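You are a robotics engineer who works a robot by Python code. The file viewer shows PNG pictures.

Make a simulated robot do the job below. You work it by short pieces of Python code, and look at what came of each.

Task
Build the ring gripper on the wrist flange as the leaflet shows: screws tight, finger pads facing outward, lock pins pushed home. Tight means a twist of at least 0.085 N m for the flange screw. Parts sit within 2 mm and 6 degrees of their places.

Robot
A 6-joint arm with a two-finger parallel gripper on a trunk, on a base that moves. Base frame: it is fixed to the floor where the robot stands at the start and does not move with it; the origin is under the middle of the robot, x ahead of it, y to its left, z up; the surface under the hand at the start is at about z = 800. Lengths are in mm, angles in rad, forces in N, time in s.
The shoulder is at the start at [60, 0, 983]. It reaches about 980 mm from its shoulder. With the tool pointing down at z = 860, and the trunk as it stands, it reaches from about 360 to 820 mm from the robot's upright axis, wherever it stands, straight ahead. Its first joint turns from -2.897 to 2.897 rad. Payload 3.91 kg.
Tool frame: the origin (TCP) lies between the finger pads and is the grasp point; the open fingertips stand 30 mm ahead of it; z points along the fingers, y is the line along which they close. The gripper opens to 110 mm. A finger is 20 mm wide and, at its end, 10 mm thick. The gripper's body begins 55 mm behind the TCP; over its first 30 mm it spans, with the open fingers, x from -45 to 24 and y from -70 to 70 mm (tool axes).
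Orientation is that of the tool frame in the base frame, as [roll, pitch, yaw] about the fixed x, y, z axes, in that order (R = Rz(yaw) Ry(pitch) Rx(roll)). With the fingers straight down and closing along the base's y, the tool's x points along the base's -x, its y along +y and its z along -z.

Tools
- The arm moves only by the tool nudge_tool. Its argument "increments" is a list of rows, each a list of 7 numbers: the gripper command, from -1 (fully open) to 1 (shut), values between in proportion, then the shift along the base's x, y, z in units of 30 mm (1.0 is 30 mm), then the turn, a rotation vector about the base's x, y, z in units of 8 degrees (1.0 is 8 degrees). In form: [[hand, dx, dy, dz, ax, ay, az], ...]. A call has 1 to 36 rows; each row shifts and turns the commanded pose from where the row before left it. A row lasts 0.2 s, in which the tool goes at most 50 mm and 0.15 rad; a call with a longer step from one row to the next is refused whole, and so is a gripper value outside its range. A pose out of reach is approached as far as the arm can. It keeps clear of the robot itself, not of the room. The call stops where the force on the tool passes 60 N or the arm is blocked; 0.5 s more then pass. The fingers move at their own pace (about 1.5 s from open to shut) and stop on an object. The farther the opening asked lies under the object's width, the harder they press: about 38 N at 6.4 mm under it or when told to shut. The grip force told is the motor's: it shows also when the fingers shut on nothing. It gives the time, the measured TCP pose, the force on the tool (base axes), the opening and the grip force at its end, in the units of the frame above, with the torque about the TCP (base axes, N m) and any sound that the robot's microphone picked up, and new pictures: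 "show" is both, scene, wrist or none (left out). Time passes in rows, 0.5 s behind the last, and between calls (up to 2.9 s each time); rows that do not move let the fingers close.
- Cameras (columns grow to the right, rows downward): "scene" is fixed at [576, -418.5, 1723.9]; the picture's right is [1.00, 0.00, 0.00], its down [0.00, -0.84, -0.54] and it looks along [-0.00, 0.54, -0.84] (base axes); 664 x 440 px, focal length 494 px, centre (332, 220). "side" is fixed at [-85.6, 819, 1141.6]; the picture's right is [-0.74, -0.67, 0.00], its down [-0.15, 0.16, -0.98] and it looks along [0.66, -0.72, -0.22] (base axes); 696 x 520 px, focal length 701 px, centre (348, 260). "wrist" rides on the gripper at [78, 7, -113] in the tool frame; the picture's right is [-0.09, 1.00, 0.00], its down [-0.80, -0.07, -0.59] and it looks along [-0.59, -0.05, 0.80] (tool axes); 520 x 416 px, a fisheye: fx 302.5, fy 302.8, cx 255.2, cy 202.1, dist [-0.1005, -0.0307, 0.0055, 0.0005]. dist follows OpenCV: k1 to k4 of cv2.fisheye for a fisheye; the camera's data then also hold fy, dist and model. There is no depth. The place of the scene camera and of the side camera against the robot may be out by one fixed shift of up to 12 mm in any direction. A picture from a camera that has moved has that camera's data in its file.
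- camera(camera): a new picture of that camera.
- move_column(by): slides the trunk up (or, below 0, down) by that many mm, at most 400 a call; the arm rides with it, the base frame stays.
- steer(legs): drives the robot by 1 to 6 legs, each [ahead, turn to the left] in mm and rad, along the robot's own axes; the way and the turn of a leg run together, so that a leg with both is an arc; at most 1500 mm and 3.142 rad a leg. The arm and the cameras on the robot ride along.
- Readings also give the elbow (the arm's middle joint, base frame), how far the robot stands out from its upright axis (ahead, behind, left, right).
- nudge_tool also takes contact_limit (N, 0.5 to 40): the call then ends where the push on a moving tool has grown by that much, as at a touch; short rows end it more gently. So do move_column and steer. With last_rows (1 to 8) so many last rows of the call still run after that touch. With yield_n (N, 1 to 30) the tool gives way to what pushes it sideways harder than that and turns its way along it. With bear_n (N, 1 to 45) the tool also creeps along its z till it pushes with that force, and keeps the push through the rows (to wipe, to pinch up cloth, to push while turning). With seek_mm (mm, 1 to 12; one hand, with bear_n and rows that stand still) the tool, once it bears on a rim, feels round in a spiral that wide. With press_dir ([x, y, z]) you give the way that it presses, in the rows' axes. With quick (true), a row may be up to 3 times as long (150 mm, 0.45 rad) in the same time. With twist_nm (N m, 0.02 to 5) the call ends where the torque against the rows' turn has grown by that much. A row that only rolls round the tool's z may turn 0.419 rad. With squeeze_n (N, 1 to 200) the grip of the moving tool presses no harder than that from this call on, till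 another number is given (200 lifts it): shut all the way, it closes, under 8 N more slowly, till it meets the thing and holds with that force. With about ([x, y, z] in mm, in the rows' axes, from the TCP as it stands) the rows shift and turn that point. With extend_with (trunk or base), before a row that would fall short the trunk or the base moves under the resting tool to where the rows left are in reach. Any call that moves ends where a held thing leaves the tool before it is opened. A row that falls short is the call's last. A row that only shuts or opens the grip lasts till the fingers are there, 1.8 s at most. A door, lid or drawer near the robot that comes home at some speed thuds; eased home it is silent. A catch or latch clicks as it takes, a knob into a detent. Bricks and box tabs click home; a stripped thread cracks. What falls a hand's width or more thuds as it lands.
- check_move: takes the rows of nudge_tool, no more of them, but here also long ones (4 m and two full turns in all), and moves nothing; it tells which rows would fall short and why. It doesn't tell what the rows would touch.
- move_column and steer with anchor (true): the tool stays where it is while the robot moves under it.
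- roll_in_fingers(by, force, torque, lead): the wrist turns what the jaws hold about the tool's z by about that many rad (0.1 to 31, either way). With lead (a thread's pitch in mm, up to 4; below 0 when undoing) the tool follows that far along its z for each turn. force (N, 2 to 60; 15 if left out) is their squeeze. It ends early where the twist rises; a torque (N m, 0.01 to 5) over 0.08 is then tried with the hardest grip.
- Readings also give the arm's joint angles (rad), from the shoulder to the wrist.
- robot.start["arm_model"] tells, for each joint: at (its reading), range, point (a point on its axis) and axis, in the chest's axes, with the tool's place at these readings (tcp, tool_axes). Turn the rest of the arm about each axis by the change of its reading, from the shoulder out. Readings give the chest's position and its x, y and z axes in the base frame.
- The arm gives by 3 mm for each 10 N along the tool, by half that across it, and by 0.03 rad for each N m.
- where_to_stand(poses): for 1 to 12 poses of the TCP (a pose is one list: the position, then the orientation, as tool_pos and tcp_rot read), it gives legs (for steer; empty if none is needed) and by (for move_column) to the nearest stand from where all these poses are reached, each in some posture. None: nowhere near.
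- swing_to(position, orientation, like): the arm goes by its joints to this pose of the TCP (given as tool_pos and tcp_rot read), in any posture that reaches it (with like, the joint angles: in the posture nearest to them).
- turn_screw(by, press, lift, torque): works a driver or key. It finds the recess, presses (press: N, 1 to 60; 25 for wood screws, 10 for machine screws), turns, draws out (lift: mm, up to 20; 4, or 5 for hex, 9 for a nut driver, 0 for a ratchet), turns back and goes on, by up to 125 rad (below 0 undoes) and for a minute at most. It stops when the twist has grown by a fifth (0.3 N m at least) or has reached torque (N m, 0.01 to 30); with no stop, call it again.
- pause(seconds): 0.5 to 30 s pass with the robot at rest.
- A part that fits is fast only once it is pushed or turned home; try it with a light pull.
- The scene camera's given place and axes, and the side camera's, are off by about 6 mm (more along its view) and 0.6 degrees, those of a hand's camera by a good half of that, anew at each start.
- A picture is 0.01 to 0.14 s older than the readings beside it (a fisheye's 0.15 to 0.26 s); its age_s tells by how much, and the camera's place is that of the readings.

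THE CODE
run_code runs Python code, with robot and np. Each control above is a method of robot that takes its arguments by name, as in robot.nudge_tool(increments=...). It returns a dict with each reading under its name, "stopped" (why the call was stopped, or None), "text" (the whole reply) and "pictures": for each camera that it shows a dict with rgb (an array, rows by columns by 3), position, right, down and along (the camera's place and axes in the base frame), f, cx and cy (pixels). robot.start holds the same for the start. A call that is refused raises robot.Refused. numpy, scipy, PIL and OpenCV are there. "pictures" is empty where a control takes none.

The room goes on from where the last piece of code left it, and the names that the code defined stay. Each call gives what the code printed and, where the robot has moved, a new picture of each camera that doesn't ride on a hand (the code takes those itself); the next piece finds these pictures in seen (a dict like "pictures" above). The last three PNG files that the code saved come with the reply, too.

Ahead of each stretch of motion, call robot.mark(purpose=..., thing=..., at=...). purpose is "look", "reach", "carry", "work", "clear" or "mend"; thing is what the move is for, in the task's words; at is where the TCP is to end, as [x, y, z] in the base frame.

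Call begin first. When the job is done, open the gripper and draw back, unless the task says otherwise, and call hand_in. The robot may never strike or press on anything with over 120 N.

Request:
begin()

```text
The code runs in /workdir/runs/start0.
time_s: 0.0
tool_pos: [348.5, 262.4, 1115.6]
tcp_rot: [-3.141, 0.001, 3.141]
contact_force: [-0.5, -0.1, -0.1]
wrist_torque: [0.01, 0.01, 0.02]
finger_gap: 110.0
grasp_force: 0.1
joint angles: [-0.738, -0.037, 0.0, 1.88, 0.0, 1.299, 0.738]
elbow: [75.3, 16.7, 1386.6]
trunk travel left (down, up): [-408.0, 202.0]
robot x, y, heading: [1.9, 1.9, 0.0]
stands out: [403.0, 260.0, 332.0, 263.0]
chest position: [0.2, 0.5, 982.3]
chest axes: [[1.0, 0.0, 0.0], [0.0, 1.0, 0.0], [0.0, 0.0, 1.0]]
at 0 s; pictures: scene, side
```

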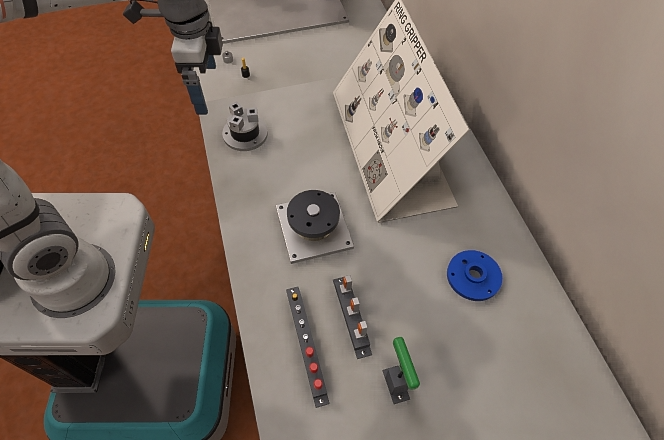

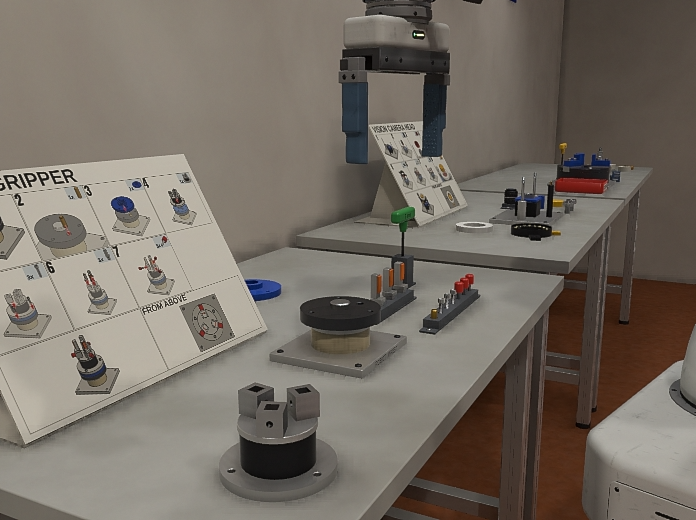

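```python
from PIL import Image
import cv2
print(robot.start.keys())
print(robot.start['arm_model'])
P={}
for c in ['scene','side','wrist']:
    r=robot.camera(camera=c)
    P[c]=r['pictures'][c]
    print(c,{k:v for k,v in P[c].items() if k!='rgb'})
def save(im,name,box=None,s=1):
    if isinstance(im,dict): im=im['rgb']
    I=Image.fromarray(np.asarray(im).astype(np.uint8))
    if box: I=I.crop(box)
    I=I.resize((int(I.width*s),int(I.height*s)),Image.LANCZOS)
    I.save(name)
save(P['wrist'],'w.png',None,2)
save(P['side'],'a.png',(0,140,280,450),4)
save(P['scene'],'b.png',(320,0,480,230),5)
```

```text
dict_keys(['stopped', 'text', 'time_s', 'tool_pos', 'tcp_rot', 'contact_force', 'wrist_torque', 'finger_gap', 'grasp_force', 'joint angles', 'elbow', 'trunk travel left (down, up)', 'robot x, y, heading', 'stands out', 'chest position', 'chest axes', 'pictures', 'arm_model'])
{'at': [-0.73827, -0.0363, 0.0, 1.8792, 0.0, 1.2987, 0.7381], 'range': [[-2.86234, 2.86234], [-1.46608, 2.05949], [0.0, 0.0], [0.03491, 2.56563], [-2.86234, 2.86234], [-2.00713, 2.00713], [-3.00197, 3.00197]], 'point': [[60.0, 0.0, -159.8], [60.0, 0.0, 0.2], [56.7, -3.0, 120.1], [77.2, 15.6, 401.3], [169.0, 99.2, 405.8], [348.3, 262.3, 338.2], [348.3, 262.3, 268.2]], 'axis': [[0.0, 0.0, -1.0], [-0.673, 0.7397, 0.0], [0.0, 0.0, 0.0], [-0.673, 0.7397, 0.0], [0.7124, 0.6482, -0.2688], [-0.673, 0.7396, 0.0], [-0.0001, -0.0001, -1.0]], 'slides': [False, False, False, False, False, False, False], 'tcp': [348.3, 262.3, 133.2], 'tool_axes': [[-1.0, -0.0001, 0.0001], [-0.0001, 1.0, -0.0001], [-0.0001, -0.0001, -1.0]]}
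scene {'position': array([ 576. , -418.5, 1723.9]), 'right': array([1.    , 0.0034, 0.    ]), 'down': array([ 0.0028, -0.8417, -0.54  ]), 'along': array([-0.0018,  0.54  , -0.8417]), 'f': 494.0, 'cx': 332.0, 'cy': 220.0, 'age_s': 0.034}
side {'position': array([ -85.6,  819. , 1141.6]), 'right': array([-0.7404, -0.6722,  0.    ]), 'down': array([-0.1477,  0.1627, -0.9756]), 'along': array([ 0.6557, -0.7223, -0.2197]), 'f': 700.8, 'cx': 348.0, 'cy': 260.0, 'age_s': 0.037}
wrist {'position': array([ 269.8,  267.9, 1228.1]), 'right': array([8.700e-02, 9.962e-01, 8.000e-04]), 'down': array([ 0.8012, -0.0704,  0.5942]), 'along': array([ 0.5921, -0.051 , -0.8043]), 'f': 302.5, 'cx': 255.2, 'cy': 202.1, 'fy': 302.8, 'dist': array([-0.1005, -0.0307,  0.0055,  0.0005]), 'model': 'fisheye', 'age_s': 0.214}
at 0 s; pictures: w.png, a.png, b.png
```

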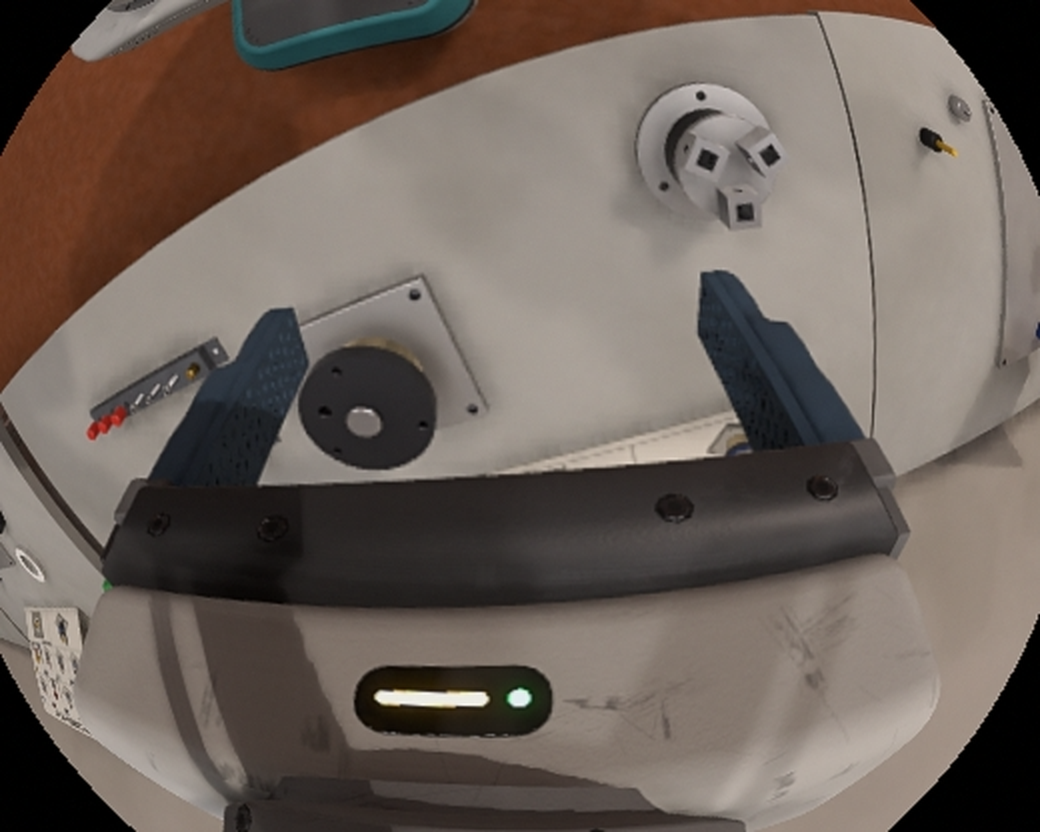

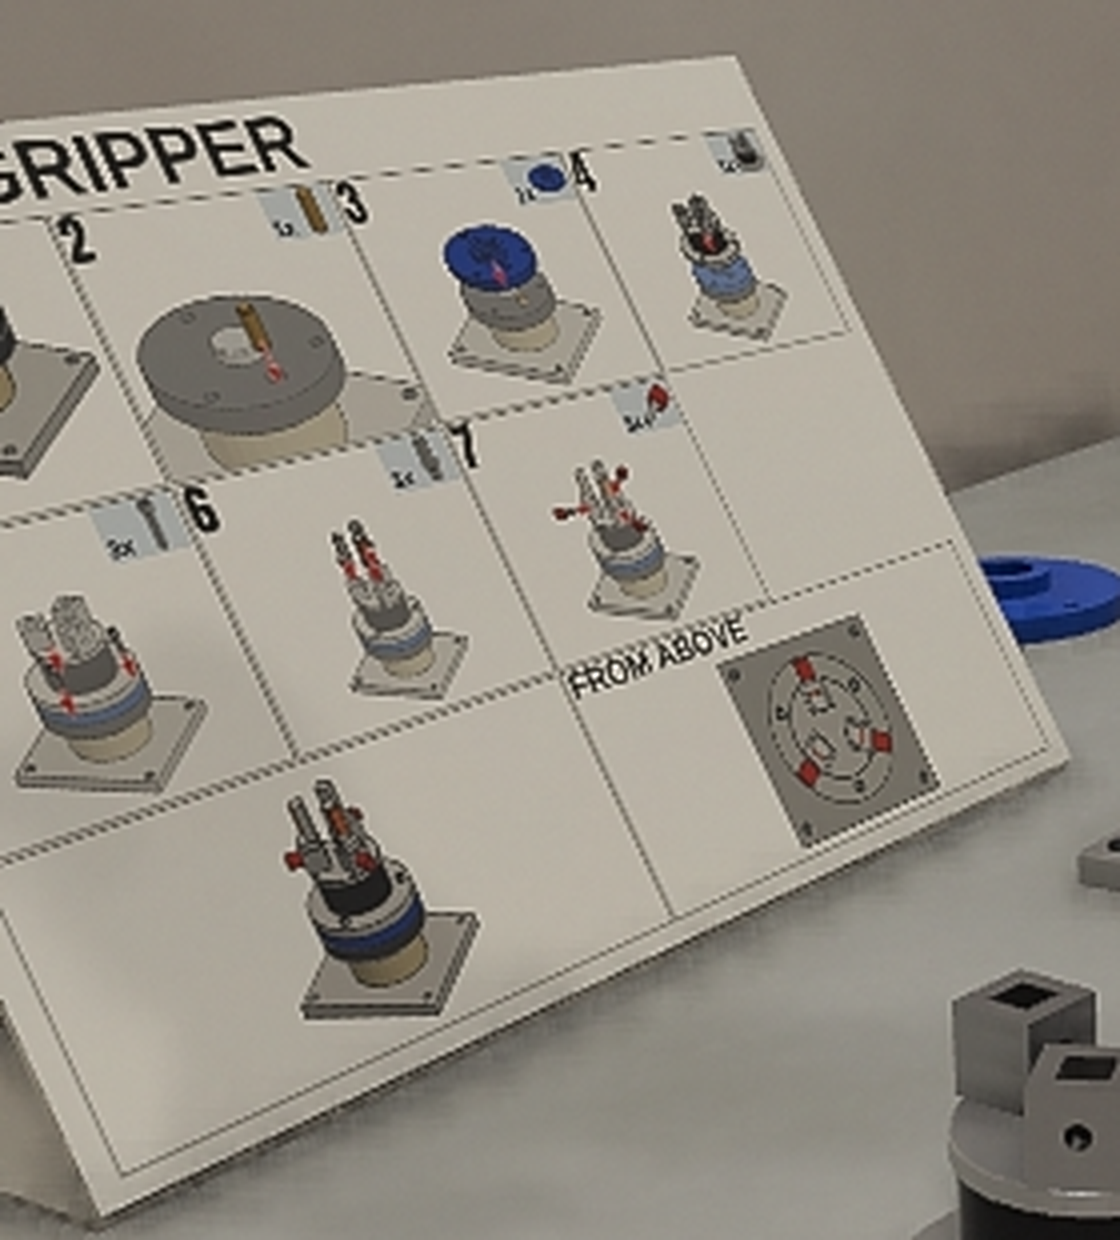

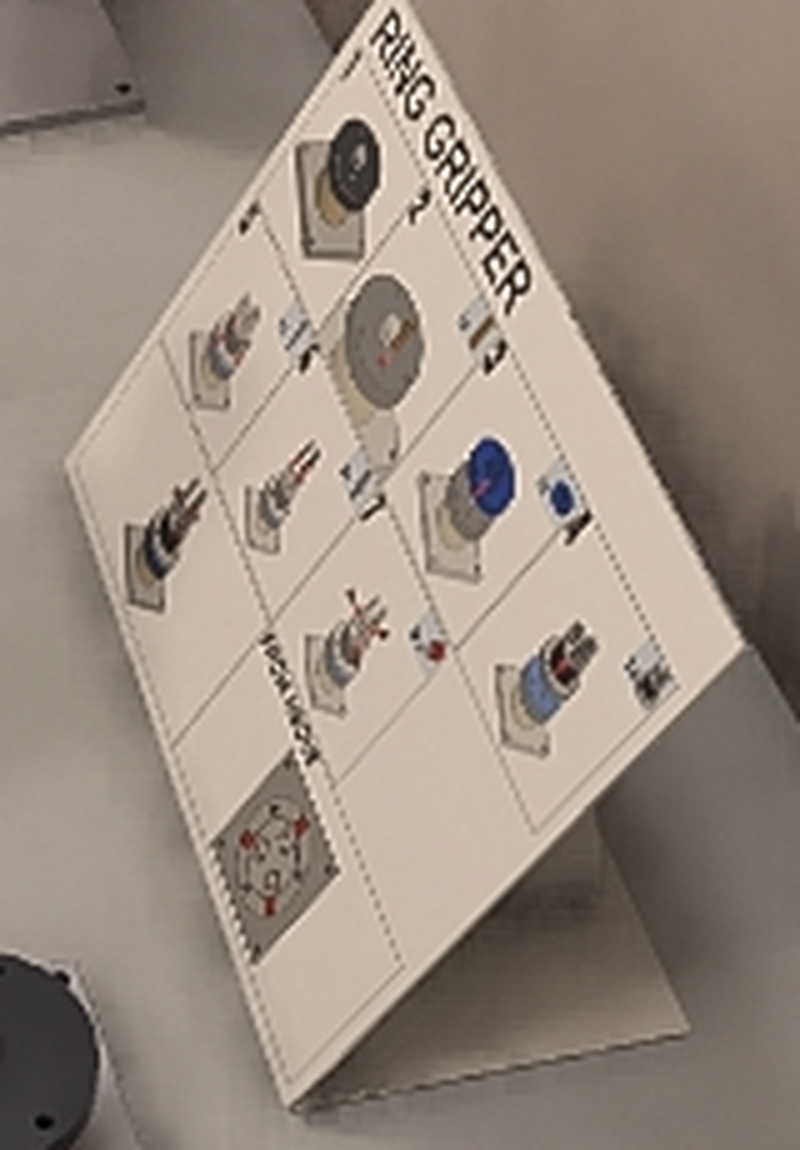

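```python
def avg(c,n=8):
    ims=[]
    for i in range(n):
        p=robot.camera(camera=c)['pictures'][c]
        ims.append(p['rgb'].astype(float))
    p=dict(p); p['rgb']=np.mean(ims,0).round().astype(np.uint8)
    print(c,'noise',np.std(ims,0).mean())
    return p
P={c:avg(c) for c in ['scene','side','wrist']}
P0=dict(P)
save(P['scene'],'a.png',(265,260,435,420),7)
save(P['side'],'b.png',(350,195,500,345),8)
save(P['side'],'c.png',(200,270,420,510),5)
```

```text
scene noise 0.7035875584964096
side noise 0.6905511874181015
wrist noise 3.07744423244802
at 0 s; pictures: a.png, b.png, c.png
```

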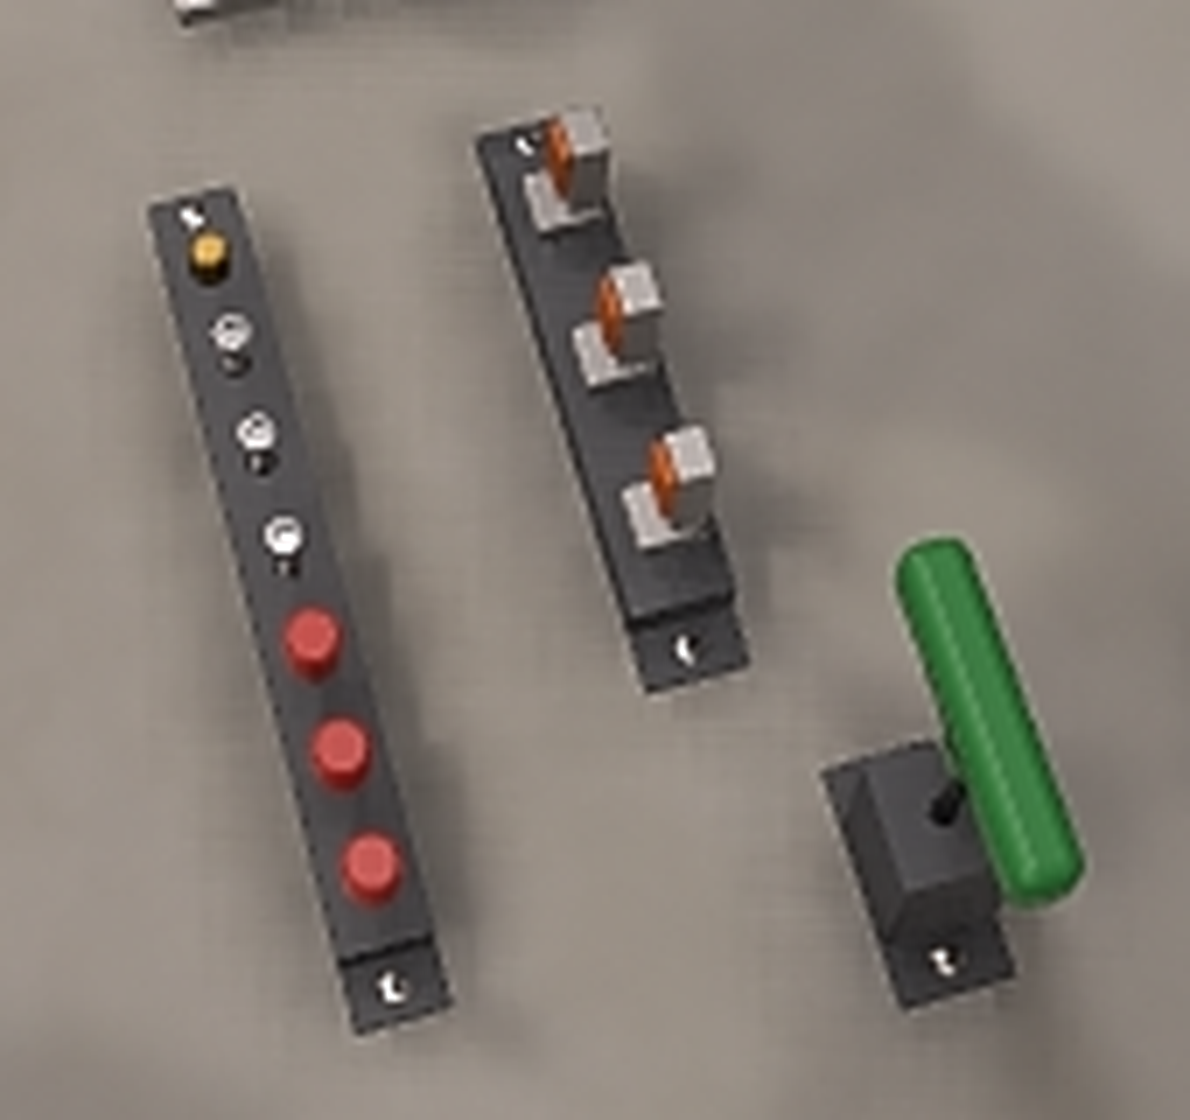

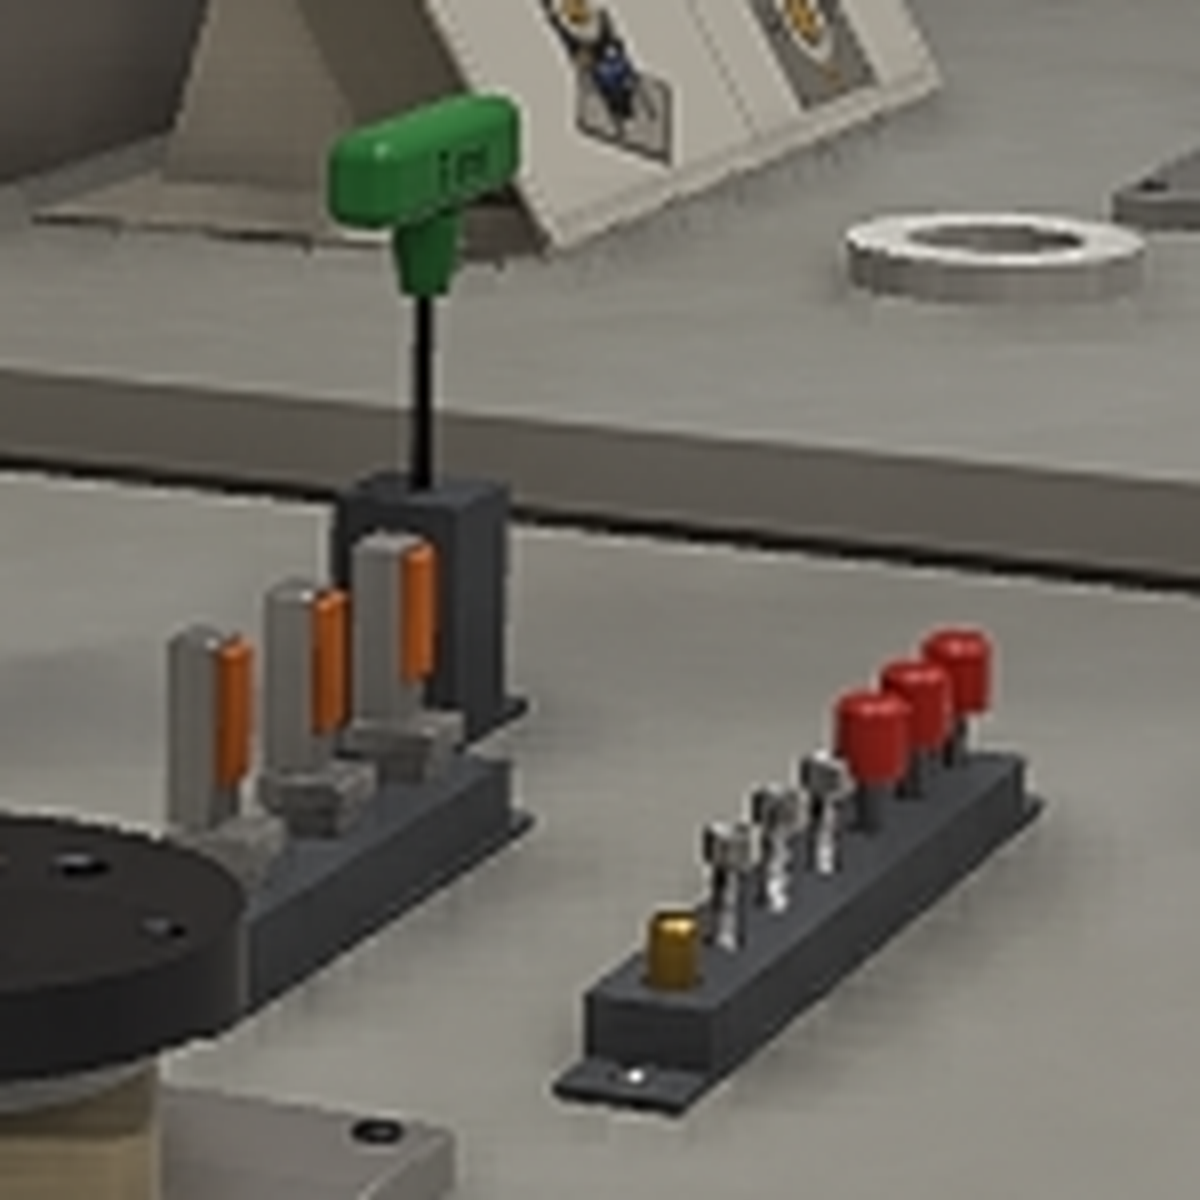

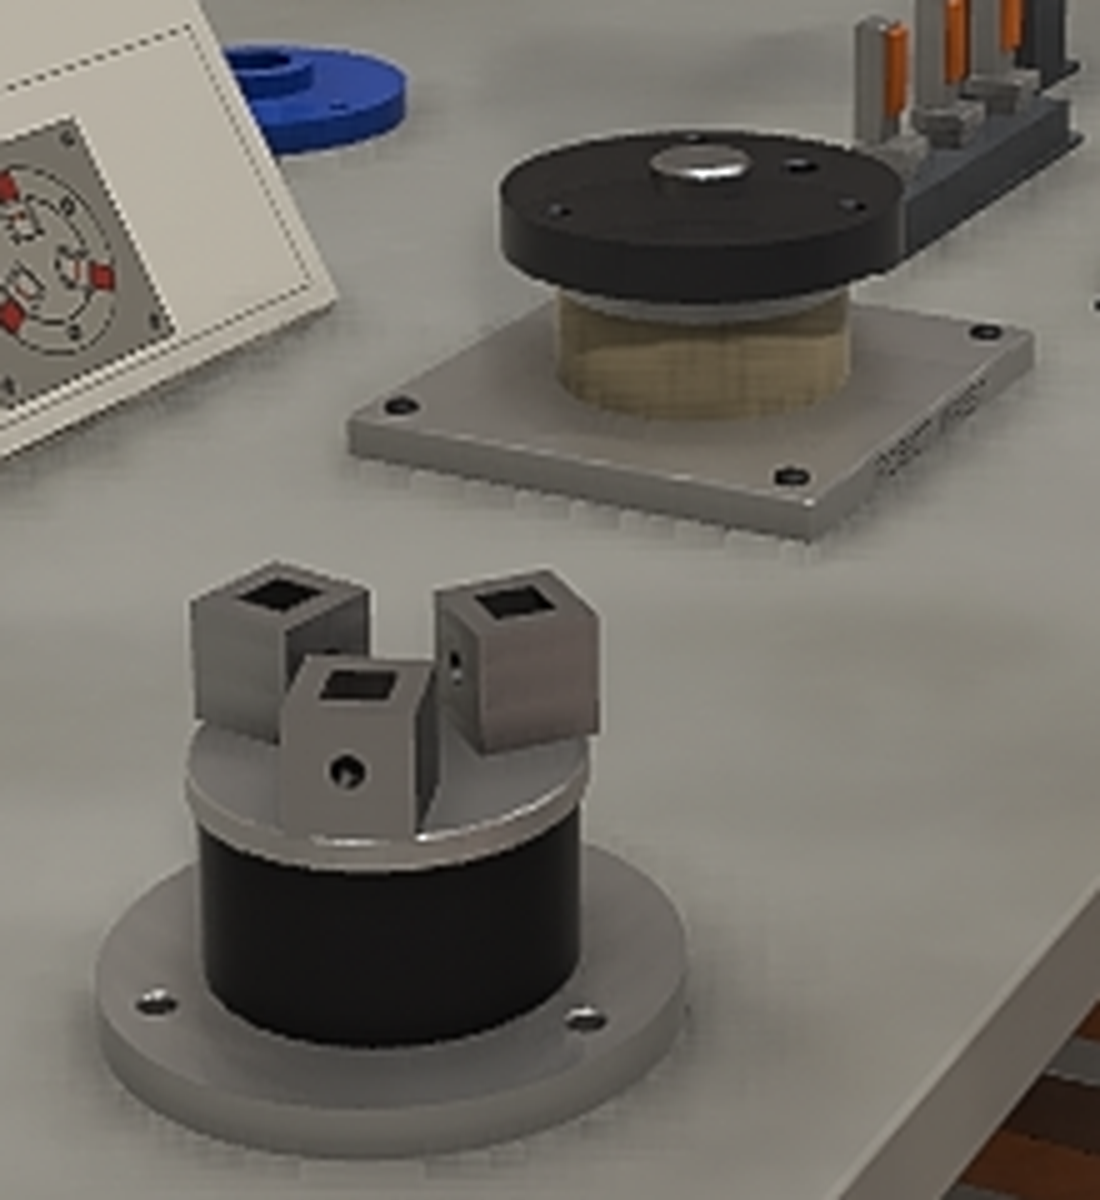

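```python
save(P['scene'],'a.png',(265,175,365,275),11)
I=Image.new('RGB',(1400,700))
I.paste(Image.fromarray(P['scene']['rgb']).crop((440,240,510,310)).resize((700,700),Image.LANCZOS),(0,0))
I.paste(Image.fromarray(P['scene']['rgb']).crop((210,90,280,160)).resize((700,700),Image.LANCZOS),(700,0))
I.save('b.png')
save(P['wrist'],'c.png',(30,120,260,250),6)
```

```text
at 0 s; pictures: a.png, b.png, c.png
```

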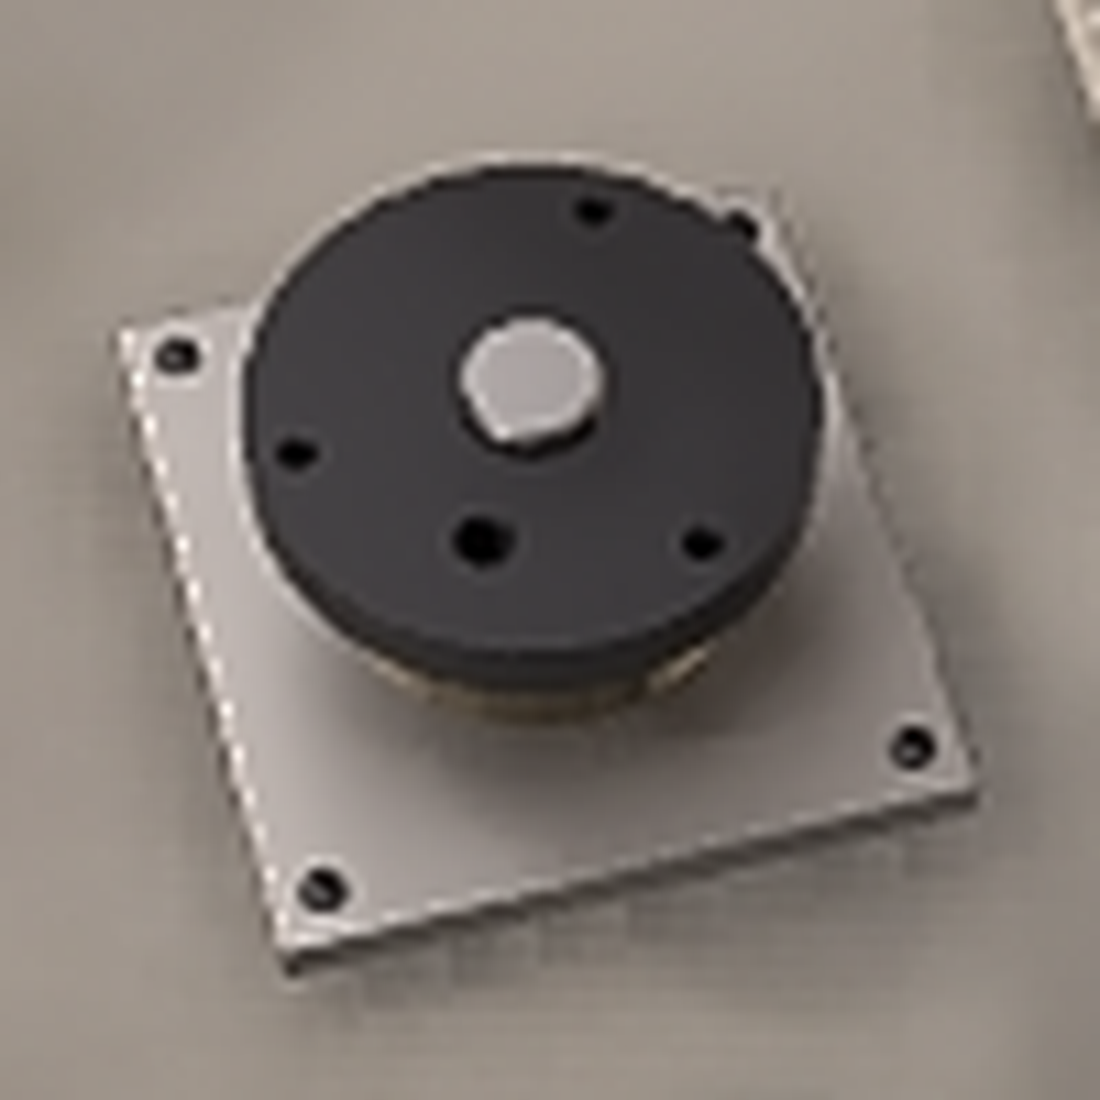

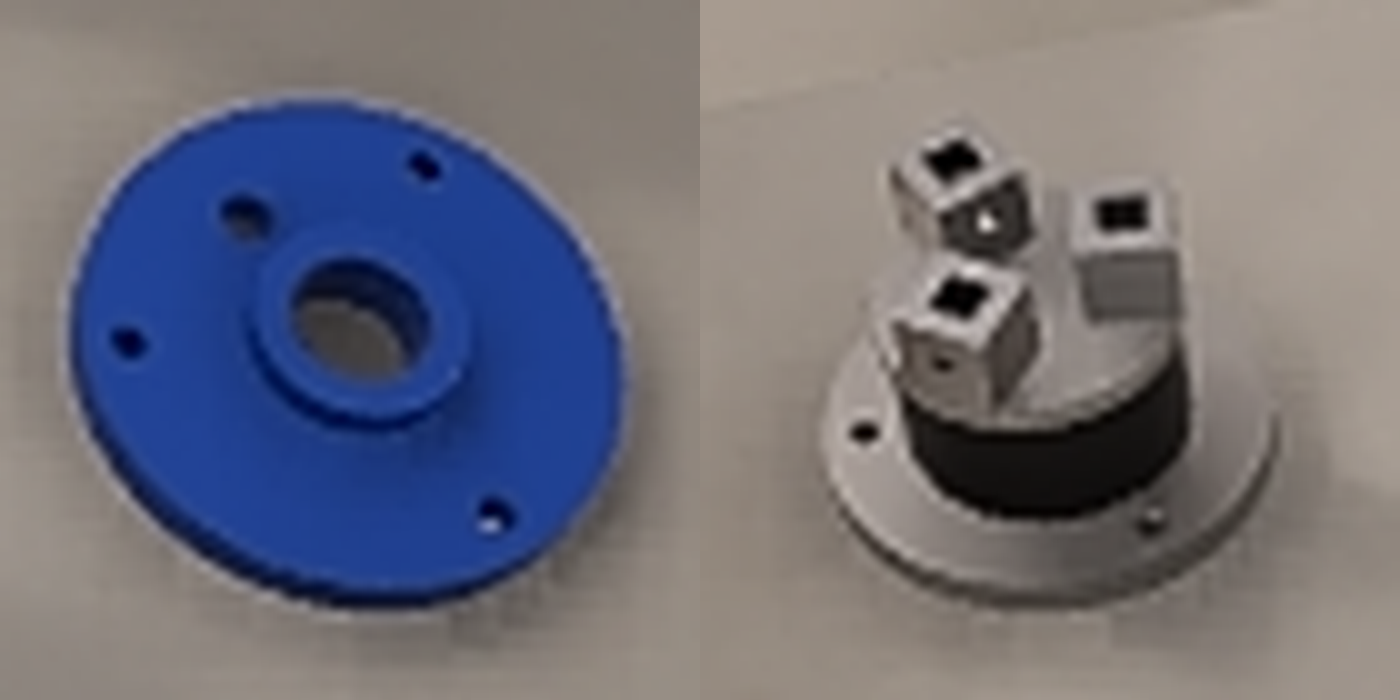

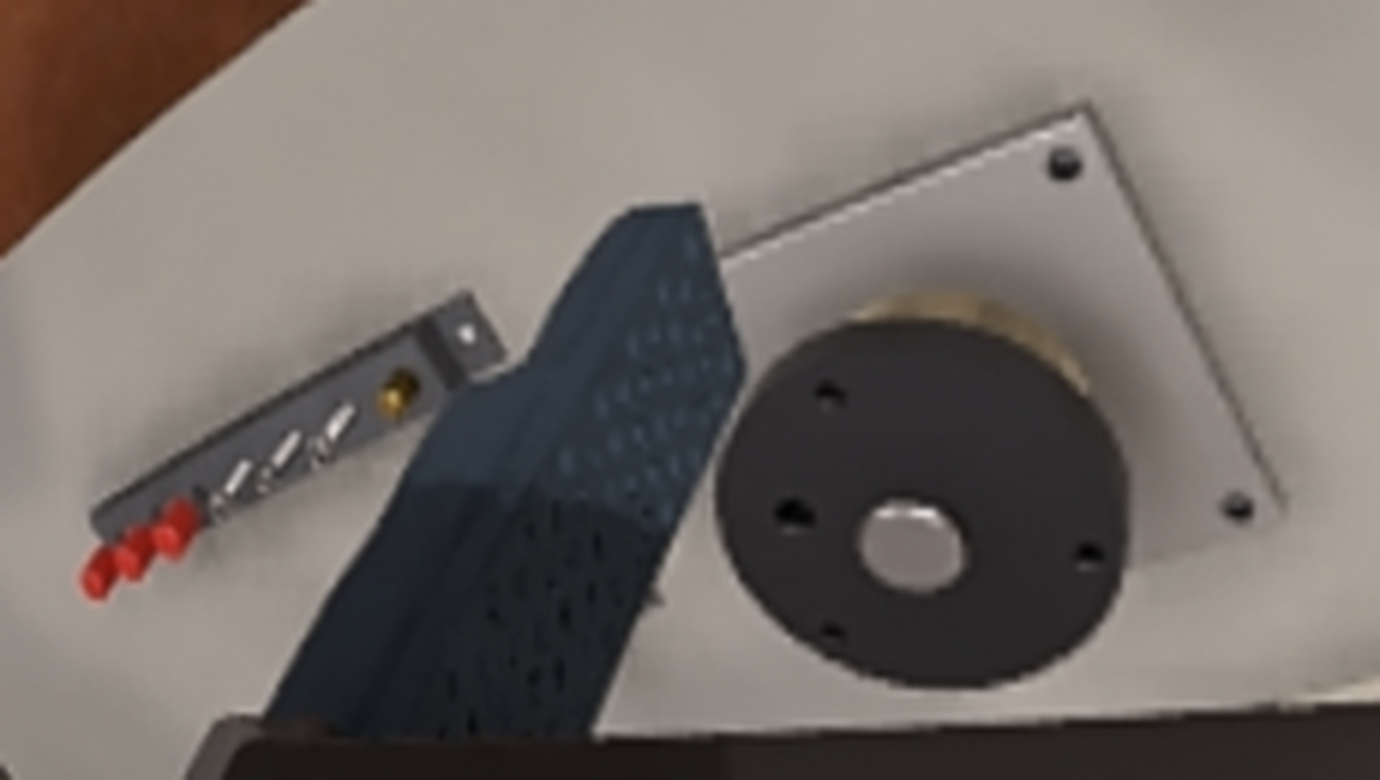

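```python
from scipy.spatial.transform import Rotation as Rot
from scipy.optimize import least_squares
np.set_printoptions(precision=3,suppress=True,linewidth=160)
def camR(p): return np.array([p['right'],p['down'],p['along']],float).T
def ray_c(p,uv):
    uv=np.atleast_2d(np.array(uv,float))
    x=(uv[:,0]-p['cx'])/p['f']; y=(uv[:,1]-p['cy'])/p.get('fy',p['f'])
    if p.get('model')=='fisheye':
        td=np.hypot(x,y); t=td.copy(); k=p['dist']
        for i in range(30):
            f=t*(1+k[0]*t**2+k[1]*t**4+k[2]*t**6+k[3]*t**8)-td
            d=1+3*k[0]*t**2+5*k[1]*t**4+7*k[2]*t**6+9*k[3]*t**8
            t=t-f/d
        s=np.sin(t)/np.maximum(td,1e-9)
        v=np.stack([x*s,y*s,np.cos(t)],1)
    else:
        v=np.stack([x,y,np.ones_like(x)],1); v/=np.linalg.norm(v,axis=1)[:,None]
    return v
def ray(p,uv): return ray_c(p,uv)@camR(p).T
def proj(p,X):
    X=np.atleast_2d(np.array(X,float)); c=(X-p['position'])@camR(p)
    if p.get('model')=='fisheye':
        r=np.hypot(c[:,0],c[:,1]); t=np.arctan2(r,c[:,2]); k=p['dist']
        td=t*(1+k[0]*t**2+k[1]*t**4+k[2]*t**6+k[3]*t**8); s=td/np.maximum(r,1e-9)
        return np.stack([p['cx']+p['f']*c[:,0]*s,p['cy']+p['fy']*c[:,1]*s],1)
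    return np.stack([p['cx']+p['f']*c[:,0]/c[:,2],p['cy']+p['f']*c[:,1]/c[:,2]],1)
def onz(p,uv,z):
    d=ray(p,uv); t=(z-p['position'][2])/d[:,2]
    return (p['position']+d*t[:,None]).squeeze()
def tri(obs):
    A=np.zeros((3,3));b=np.zeros(3)
    for p,uv in obs:
        d=ray(p,uv)[0];M=np.eye(3)-np.outer(d,d);A+=M;b+=M@p['position']
    X=np.linalg.solve(A,b)
    return X,[np.round(proj(p,X)[0]-uv,1) for p,uv in obs]
def zc(box,s,x,y): return np.array([box[0]+x/s-0.5,box[1]+y/s-0.5])
S=lambda x,y: zc((265,175),11,x,y); D=lambda x,y: zc((200,270),5,x,y); W=lambda x,y: zc((30,120),6,x,y)
S2=lambda x,y: zc((265,260),7,x,y); D2=lambda x,y: zc((350,195),8,x,y)
F0={
'pA':dict(scene=S(177,357),side=D(791,476),wrist=W(1064,163)),
'pB':dict(side=D(401,406),wrist=W(1238,508)),
'pC':dict(scene=S(323,890),side=D(985,331)),
'h1':dict(scene=S(296,452),side=D(853,206),wrist=W(829,392)),
'h2':dict(scene=S(593,210),side=D(558,210),wrist=W(1089,554)),
'h3':dict(scene=S(702,543),side=D(697,137),wrist=W(833,633)),
'hd':dict(scene=S(483,541),side=D(799,165),wrist=W(795,514)),
'boss':dict(scene=S(531,380),side=D(701,159),wrist=W(912,549)),
'dowel':dict(scene=S2(209,250),side=D2(675,918),wrist=W(393,401)),
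'r1':dict(scene=S2(194,215),side=D2(636,1076),wrist=W(467,334)),
}
for k,v in F0.items():
    print(k,*tri([(P[c],uv) for c,uv in v.items()]))
    if len(v)==3: print('    ',tri([(P[c],v[c]) for c in ['scene','side']])[0],tri([(P[c],v[c]) for c in ['wrist','side']])[0])
# leaflet
src=np.float32([zc((0,140),4,*q) for q in [(735,55),(1070,760),(103,1215)]])
# scene corners
sc=[zc((320,0),5,*q) for q in [(748,645),(290,1105),(65,462)]]
X=[tri([(P['side'],a),(P['scene'],b)])[0] for a,b in zip(src,sc)]
print(X)
TR,BR,BL=X; TL=BL+TR-BR
for c,n in [('side','a.png'),('scene','b.png')]:
    q=np.float32(proj(P[c],[TL,TR,BR,BL]))
    w=1400;h=int(w*np.linalg.norm(TR-BR)/np.linalg.norm(BR-BL))
    H=cv2.getPerspectiveTransform(q,np.float32([[0,0],[w,0],[w,h],[0,h]]))
    save(cv2.warpPerspective(P[c]['rgb'],H,(w,h),flags=cv2.INTER_CUBIC),n)
```

```text
pA [461.848 188.124 821.845] [array([0.5, 2.2]), array([ 5.1, -3. ]), array([6.4, 0.9])]
     [461.273 196.492 819.89 ] [469.649 179.733 811.674]
pB [585.284 210.413 809.6  ] [array([3.8, 1.9]), array([2.1, 2.6])]
pC [495.941  74.813 819.512] [array([ 0.5, -0.4]), array([0.8, 0.3])]
h1 [490.981 131.241 874.505] [array([-0. ,  2.3]), array([ 4.5, -3. ]), array([6.4, 1.1])]
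     [490.984 139.285 871.828] [499.904 120.727 864.504]
h2 [545.951 186.86  873.856] [array([0.3, 2.4]), array([ 4.7, -2.4]), array([6.4, 1.2])]
     [545.575 195.143 872.081] [556.73 177.62 863.71]
h3 [566.442 111.557 874.585] [array([-0.1,  2.3]), array([ 4. , -2.4]), array([5.6, 1.2])]
     [566.938 118.866 872.274] [577.537 100.24  864.5  ]
hd [526.451 112.23  874.491] [array([0. , 2.2]), array([ 4.5, -2.6]), array([6. , 1.2])]
     [526.793 119.866 871.872] [536.627 101.097 864.437]
boss [534.972 143.352 881.003] [array([0.1, 2.2]), array([ 4.4, -2.5]), array([6. , 1.1])]
     [534.951 151.104 878.729] [545.315 133.15  871.152]
dowel [500.444 -27.439 838.695] [array([-0.7,  1.6]), array([ 3.2, -2.2]), array([4. , 1.1])]
     [501.917 -22.412 835.782] [506.555 -38.246 831.144]
r1 [493.927  -6.757 814.829] [array([-0.6,  1.9]), array([ 3.2, -2.9]), array([4.4, 0.6])]
     [494.885  -0.801 811.366] [501.601 -19.614 804.944]
[array([ 818.182,  196.022, 1067.507]), array([672.805, 164.513, 812.149]), array([573.996, 564.188, 814.633])]
at 0 s; pictures: a.png, b.png
```

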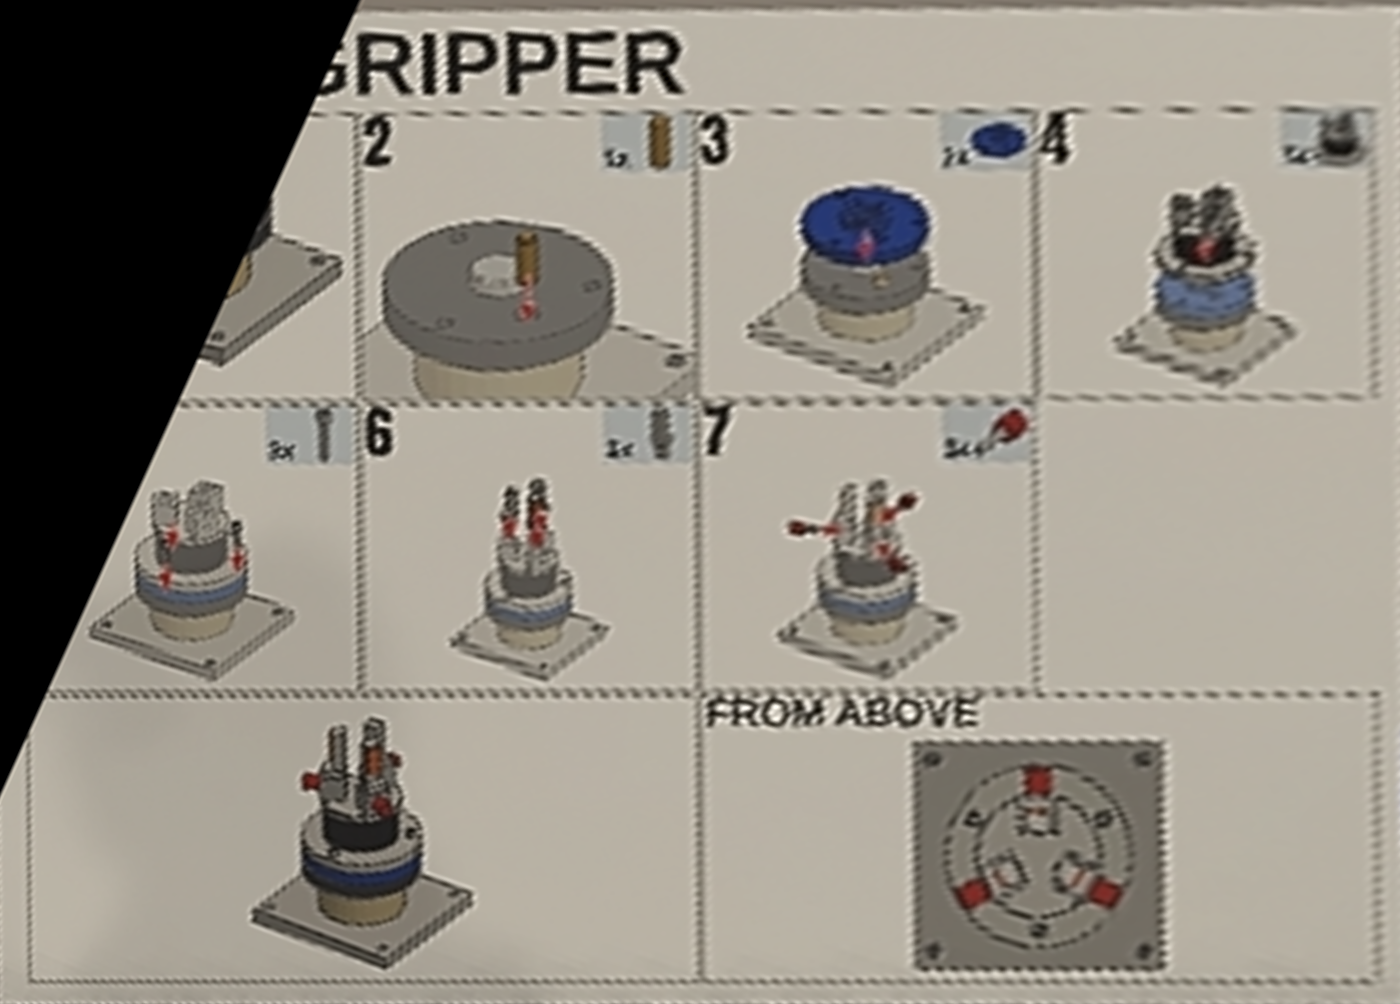

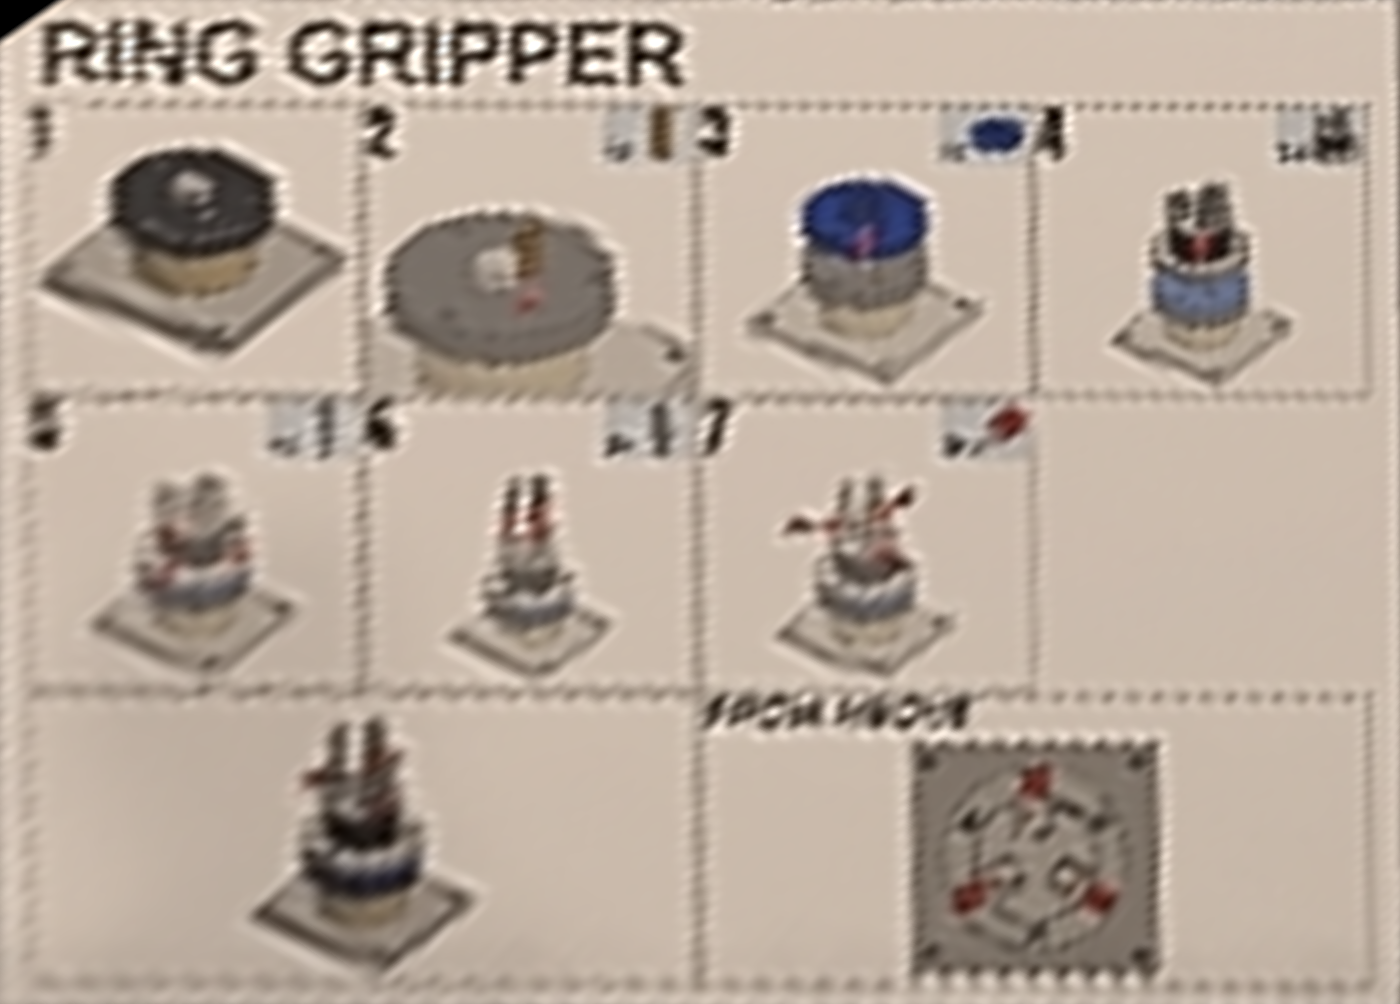

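```python
from PIL import ImageDraw
def zoom(p,box,s,pts=None,grid=10,gain=1.0):
    im=p['rgb'] if isinstance(p,dict) else p
    if gain!=1: im=(255*(im/255.)**(1/gain)).astype(np.uint8)
    I=Image.fromarray(im).crop(box); I=I.resize((int(I.width*s),int(I.height*s)),Image.BICUBIC)
    d=ImageDraw.Draw(I)
    if pts is not None:
        for q in np.atleast_2d(pts):
            x=(q[0]+.5-box[0])*s;y=(q[1]+.5-box[1])*s
            d.ellipse([x-1.5,y-1.5,x+1.5,y+1.5],fill=(0,255,0))
    return I
def tile(ims,name,cols=None):
    cols=cols or len(ims); w=max(i.width for i in ims);h=max(i.height for i in ims)
    rows=(len(ims)+cols-1)//cols
    I=Image.new('RGB',(w*cols,h*rows))
    for k,i in enumerate(ims): I.paste(i,(w*(k%cols),h*(k//cols)))
    I.save(name)
def Rm(rpy): return Rot.from_euler('xyz',rpy).as_matrix()
r=robot.camera(camera='wrist'); print({k:v for k,v in r.items() if k not in('pictures',)})
T0=np.array(robot.start['tool_pos']);R0=Rm(robot.start['tcp_rot'])
fp=np.array([[x,y,z] for x in(-10,10) for y in(-65,-55,55,65) for z in(30,0,-55)])
Xf=T0+fp@R0.T
tile([zoom(P['side'],(325,30,465,180),8,proj(P['side'],Xf))],'a.png')
tile([zoom(P['wrist'],(60,120,180,260),6,proj(P['wrist'],Xf),gain=1.5),zoom(P['wrist'],(330,110,450,250),6,proj(P['wrist'],Xf),gain=1.5)],'b.png')
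tile([zoom(P['scene'],(115,0,255,130),8,proj(P['scene'],Xf))],'c.png')
print(R0.T@(P['wrist']['position']-T0), R0.T@camR(P['wrist']))
```

```text
{'stopped': None, 'text': 'taken', 'taken': ''}
[  78.591    5.387 -112.582] [[-0.086 -0.802 -0.591]
 [ 0.996 -0.07  -0.05 ]
 [-0.001 -0.593  0.805]]
at 0 s; pictures: a.png, b.png, c.png
```

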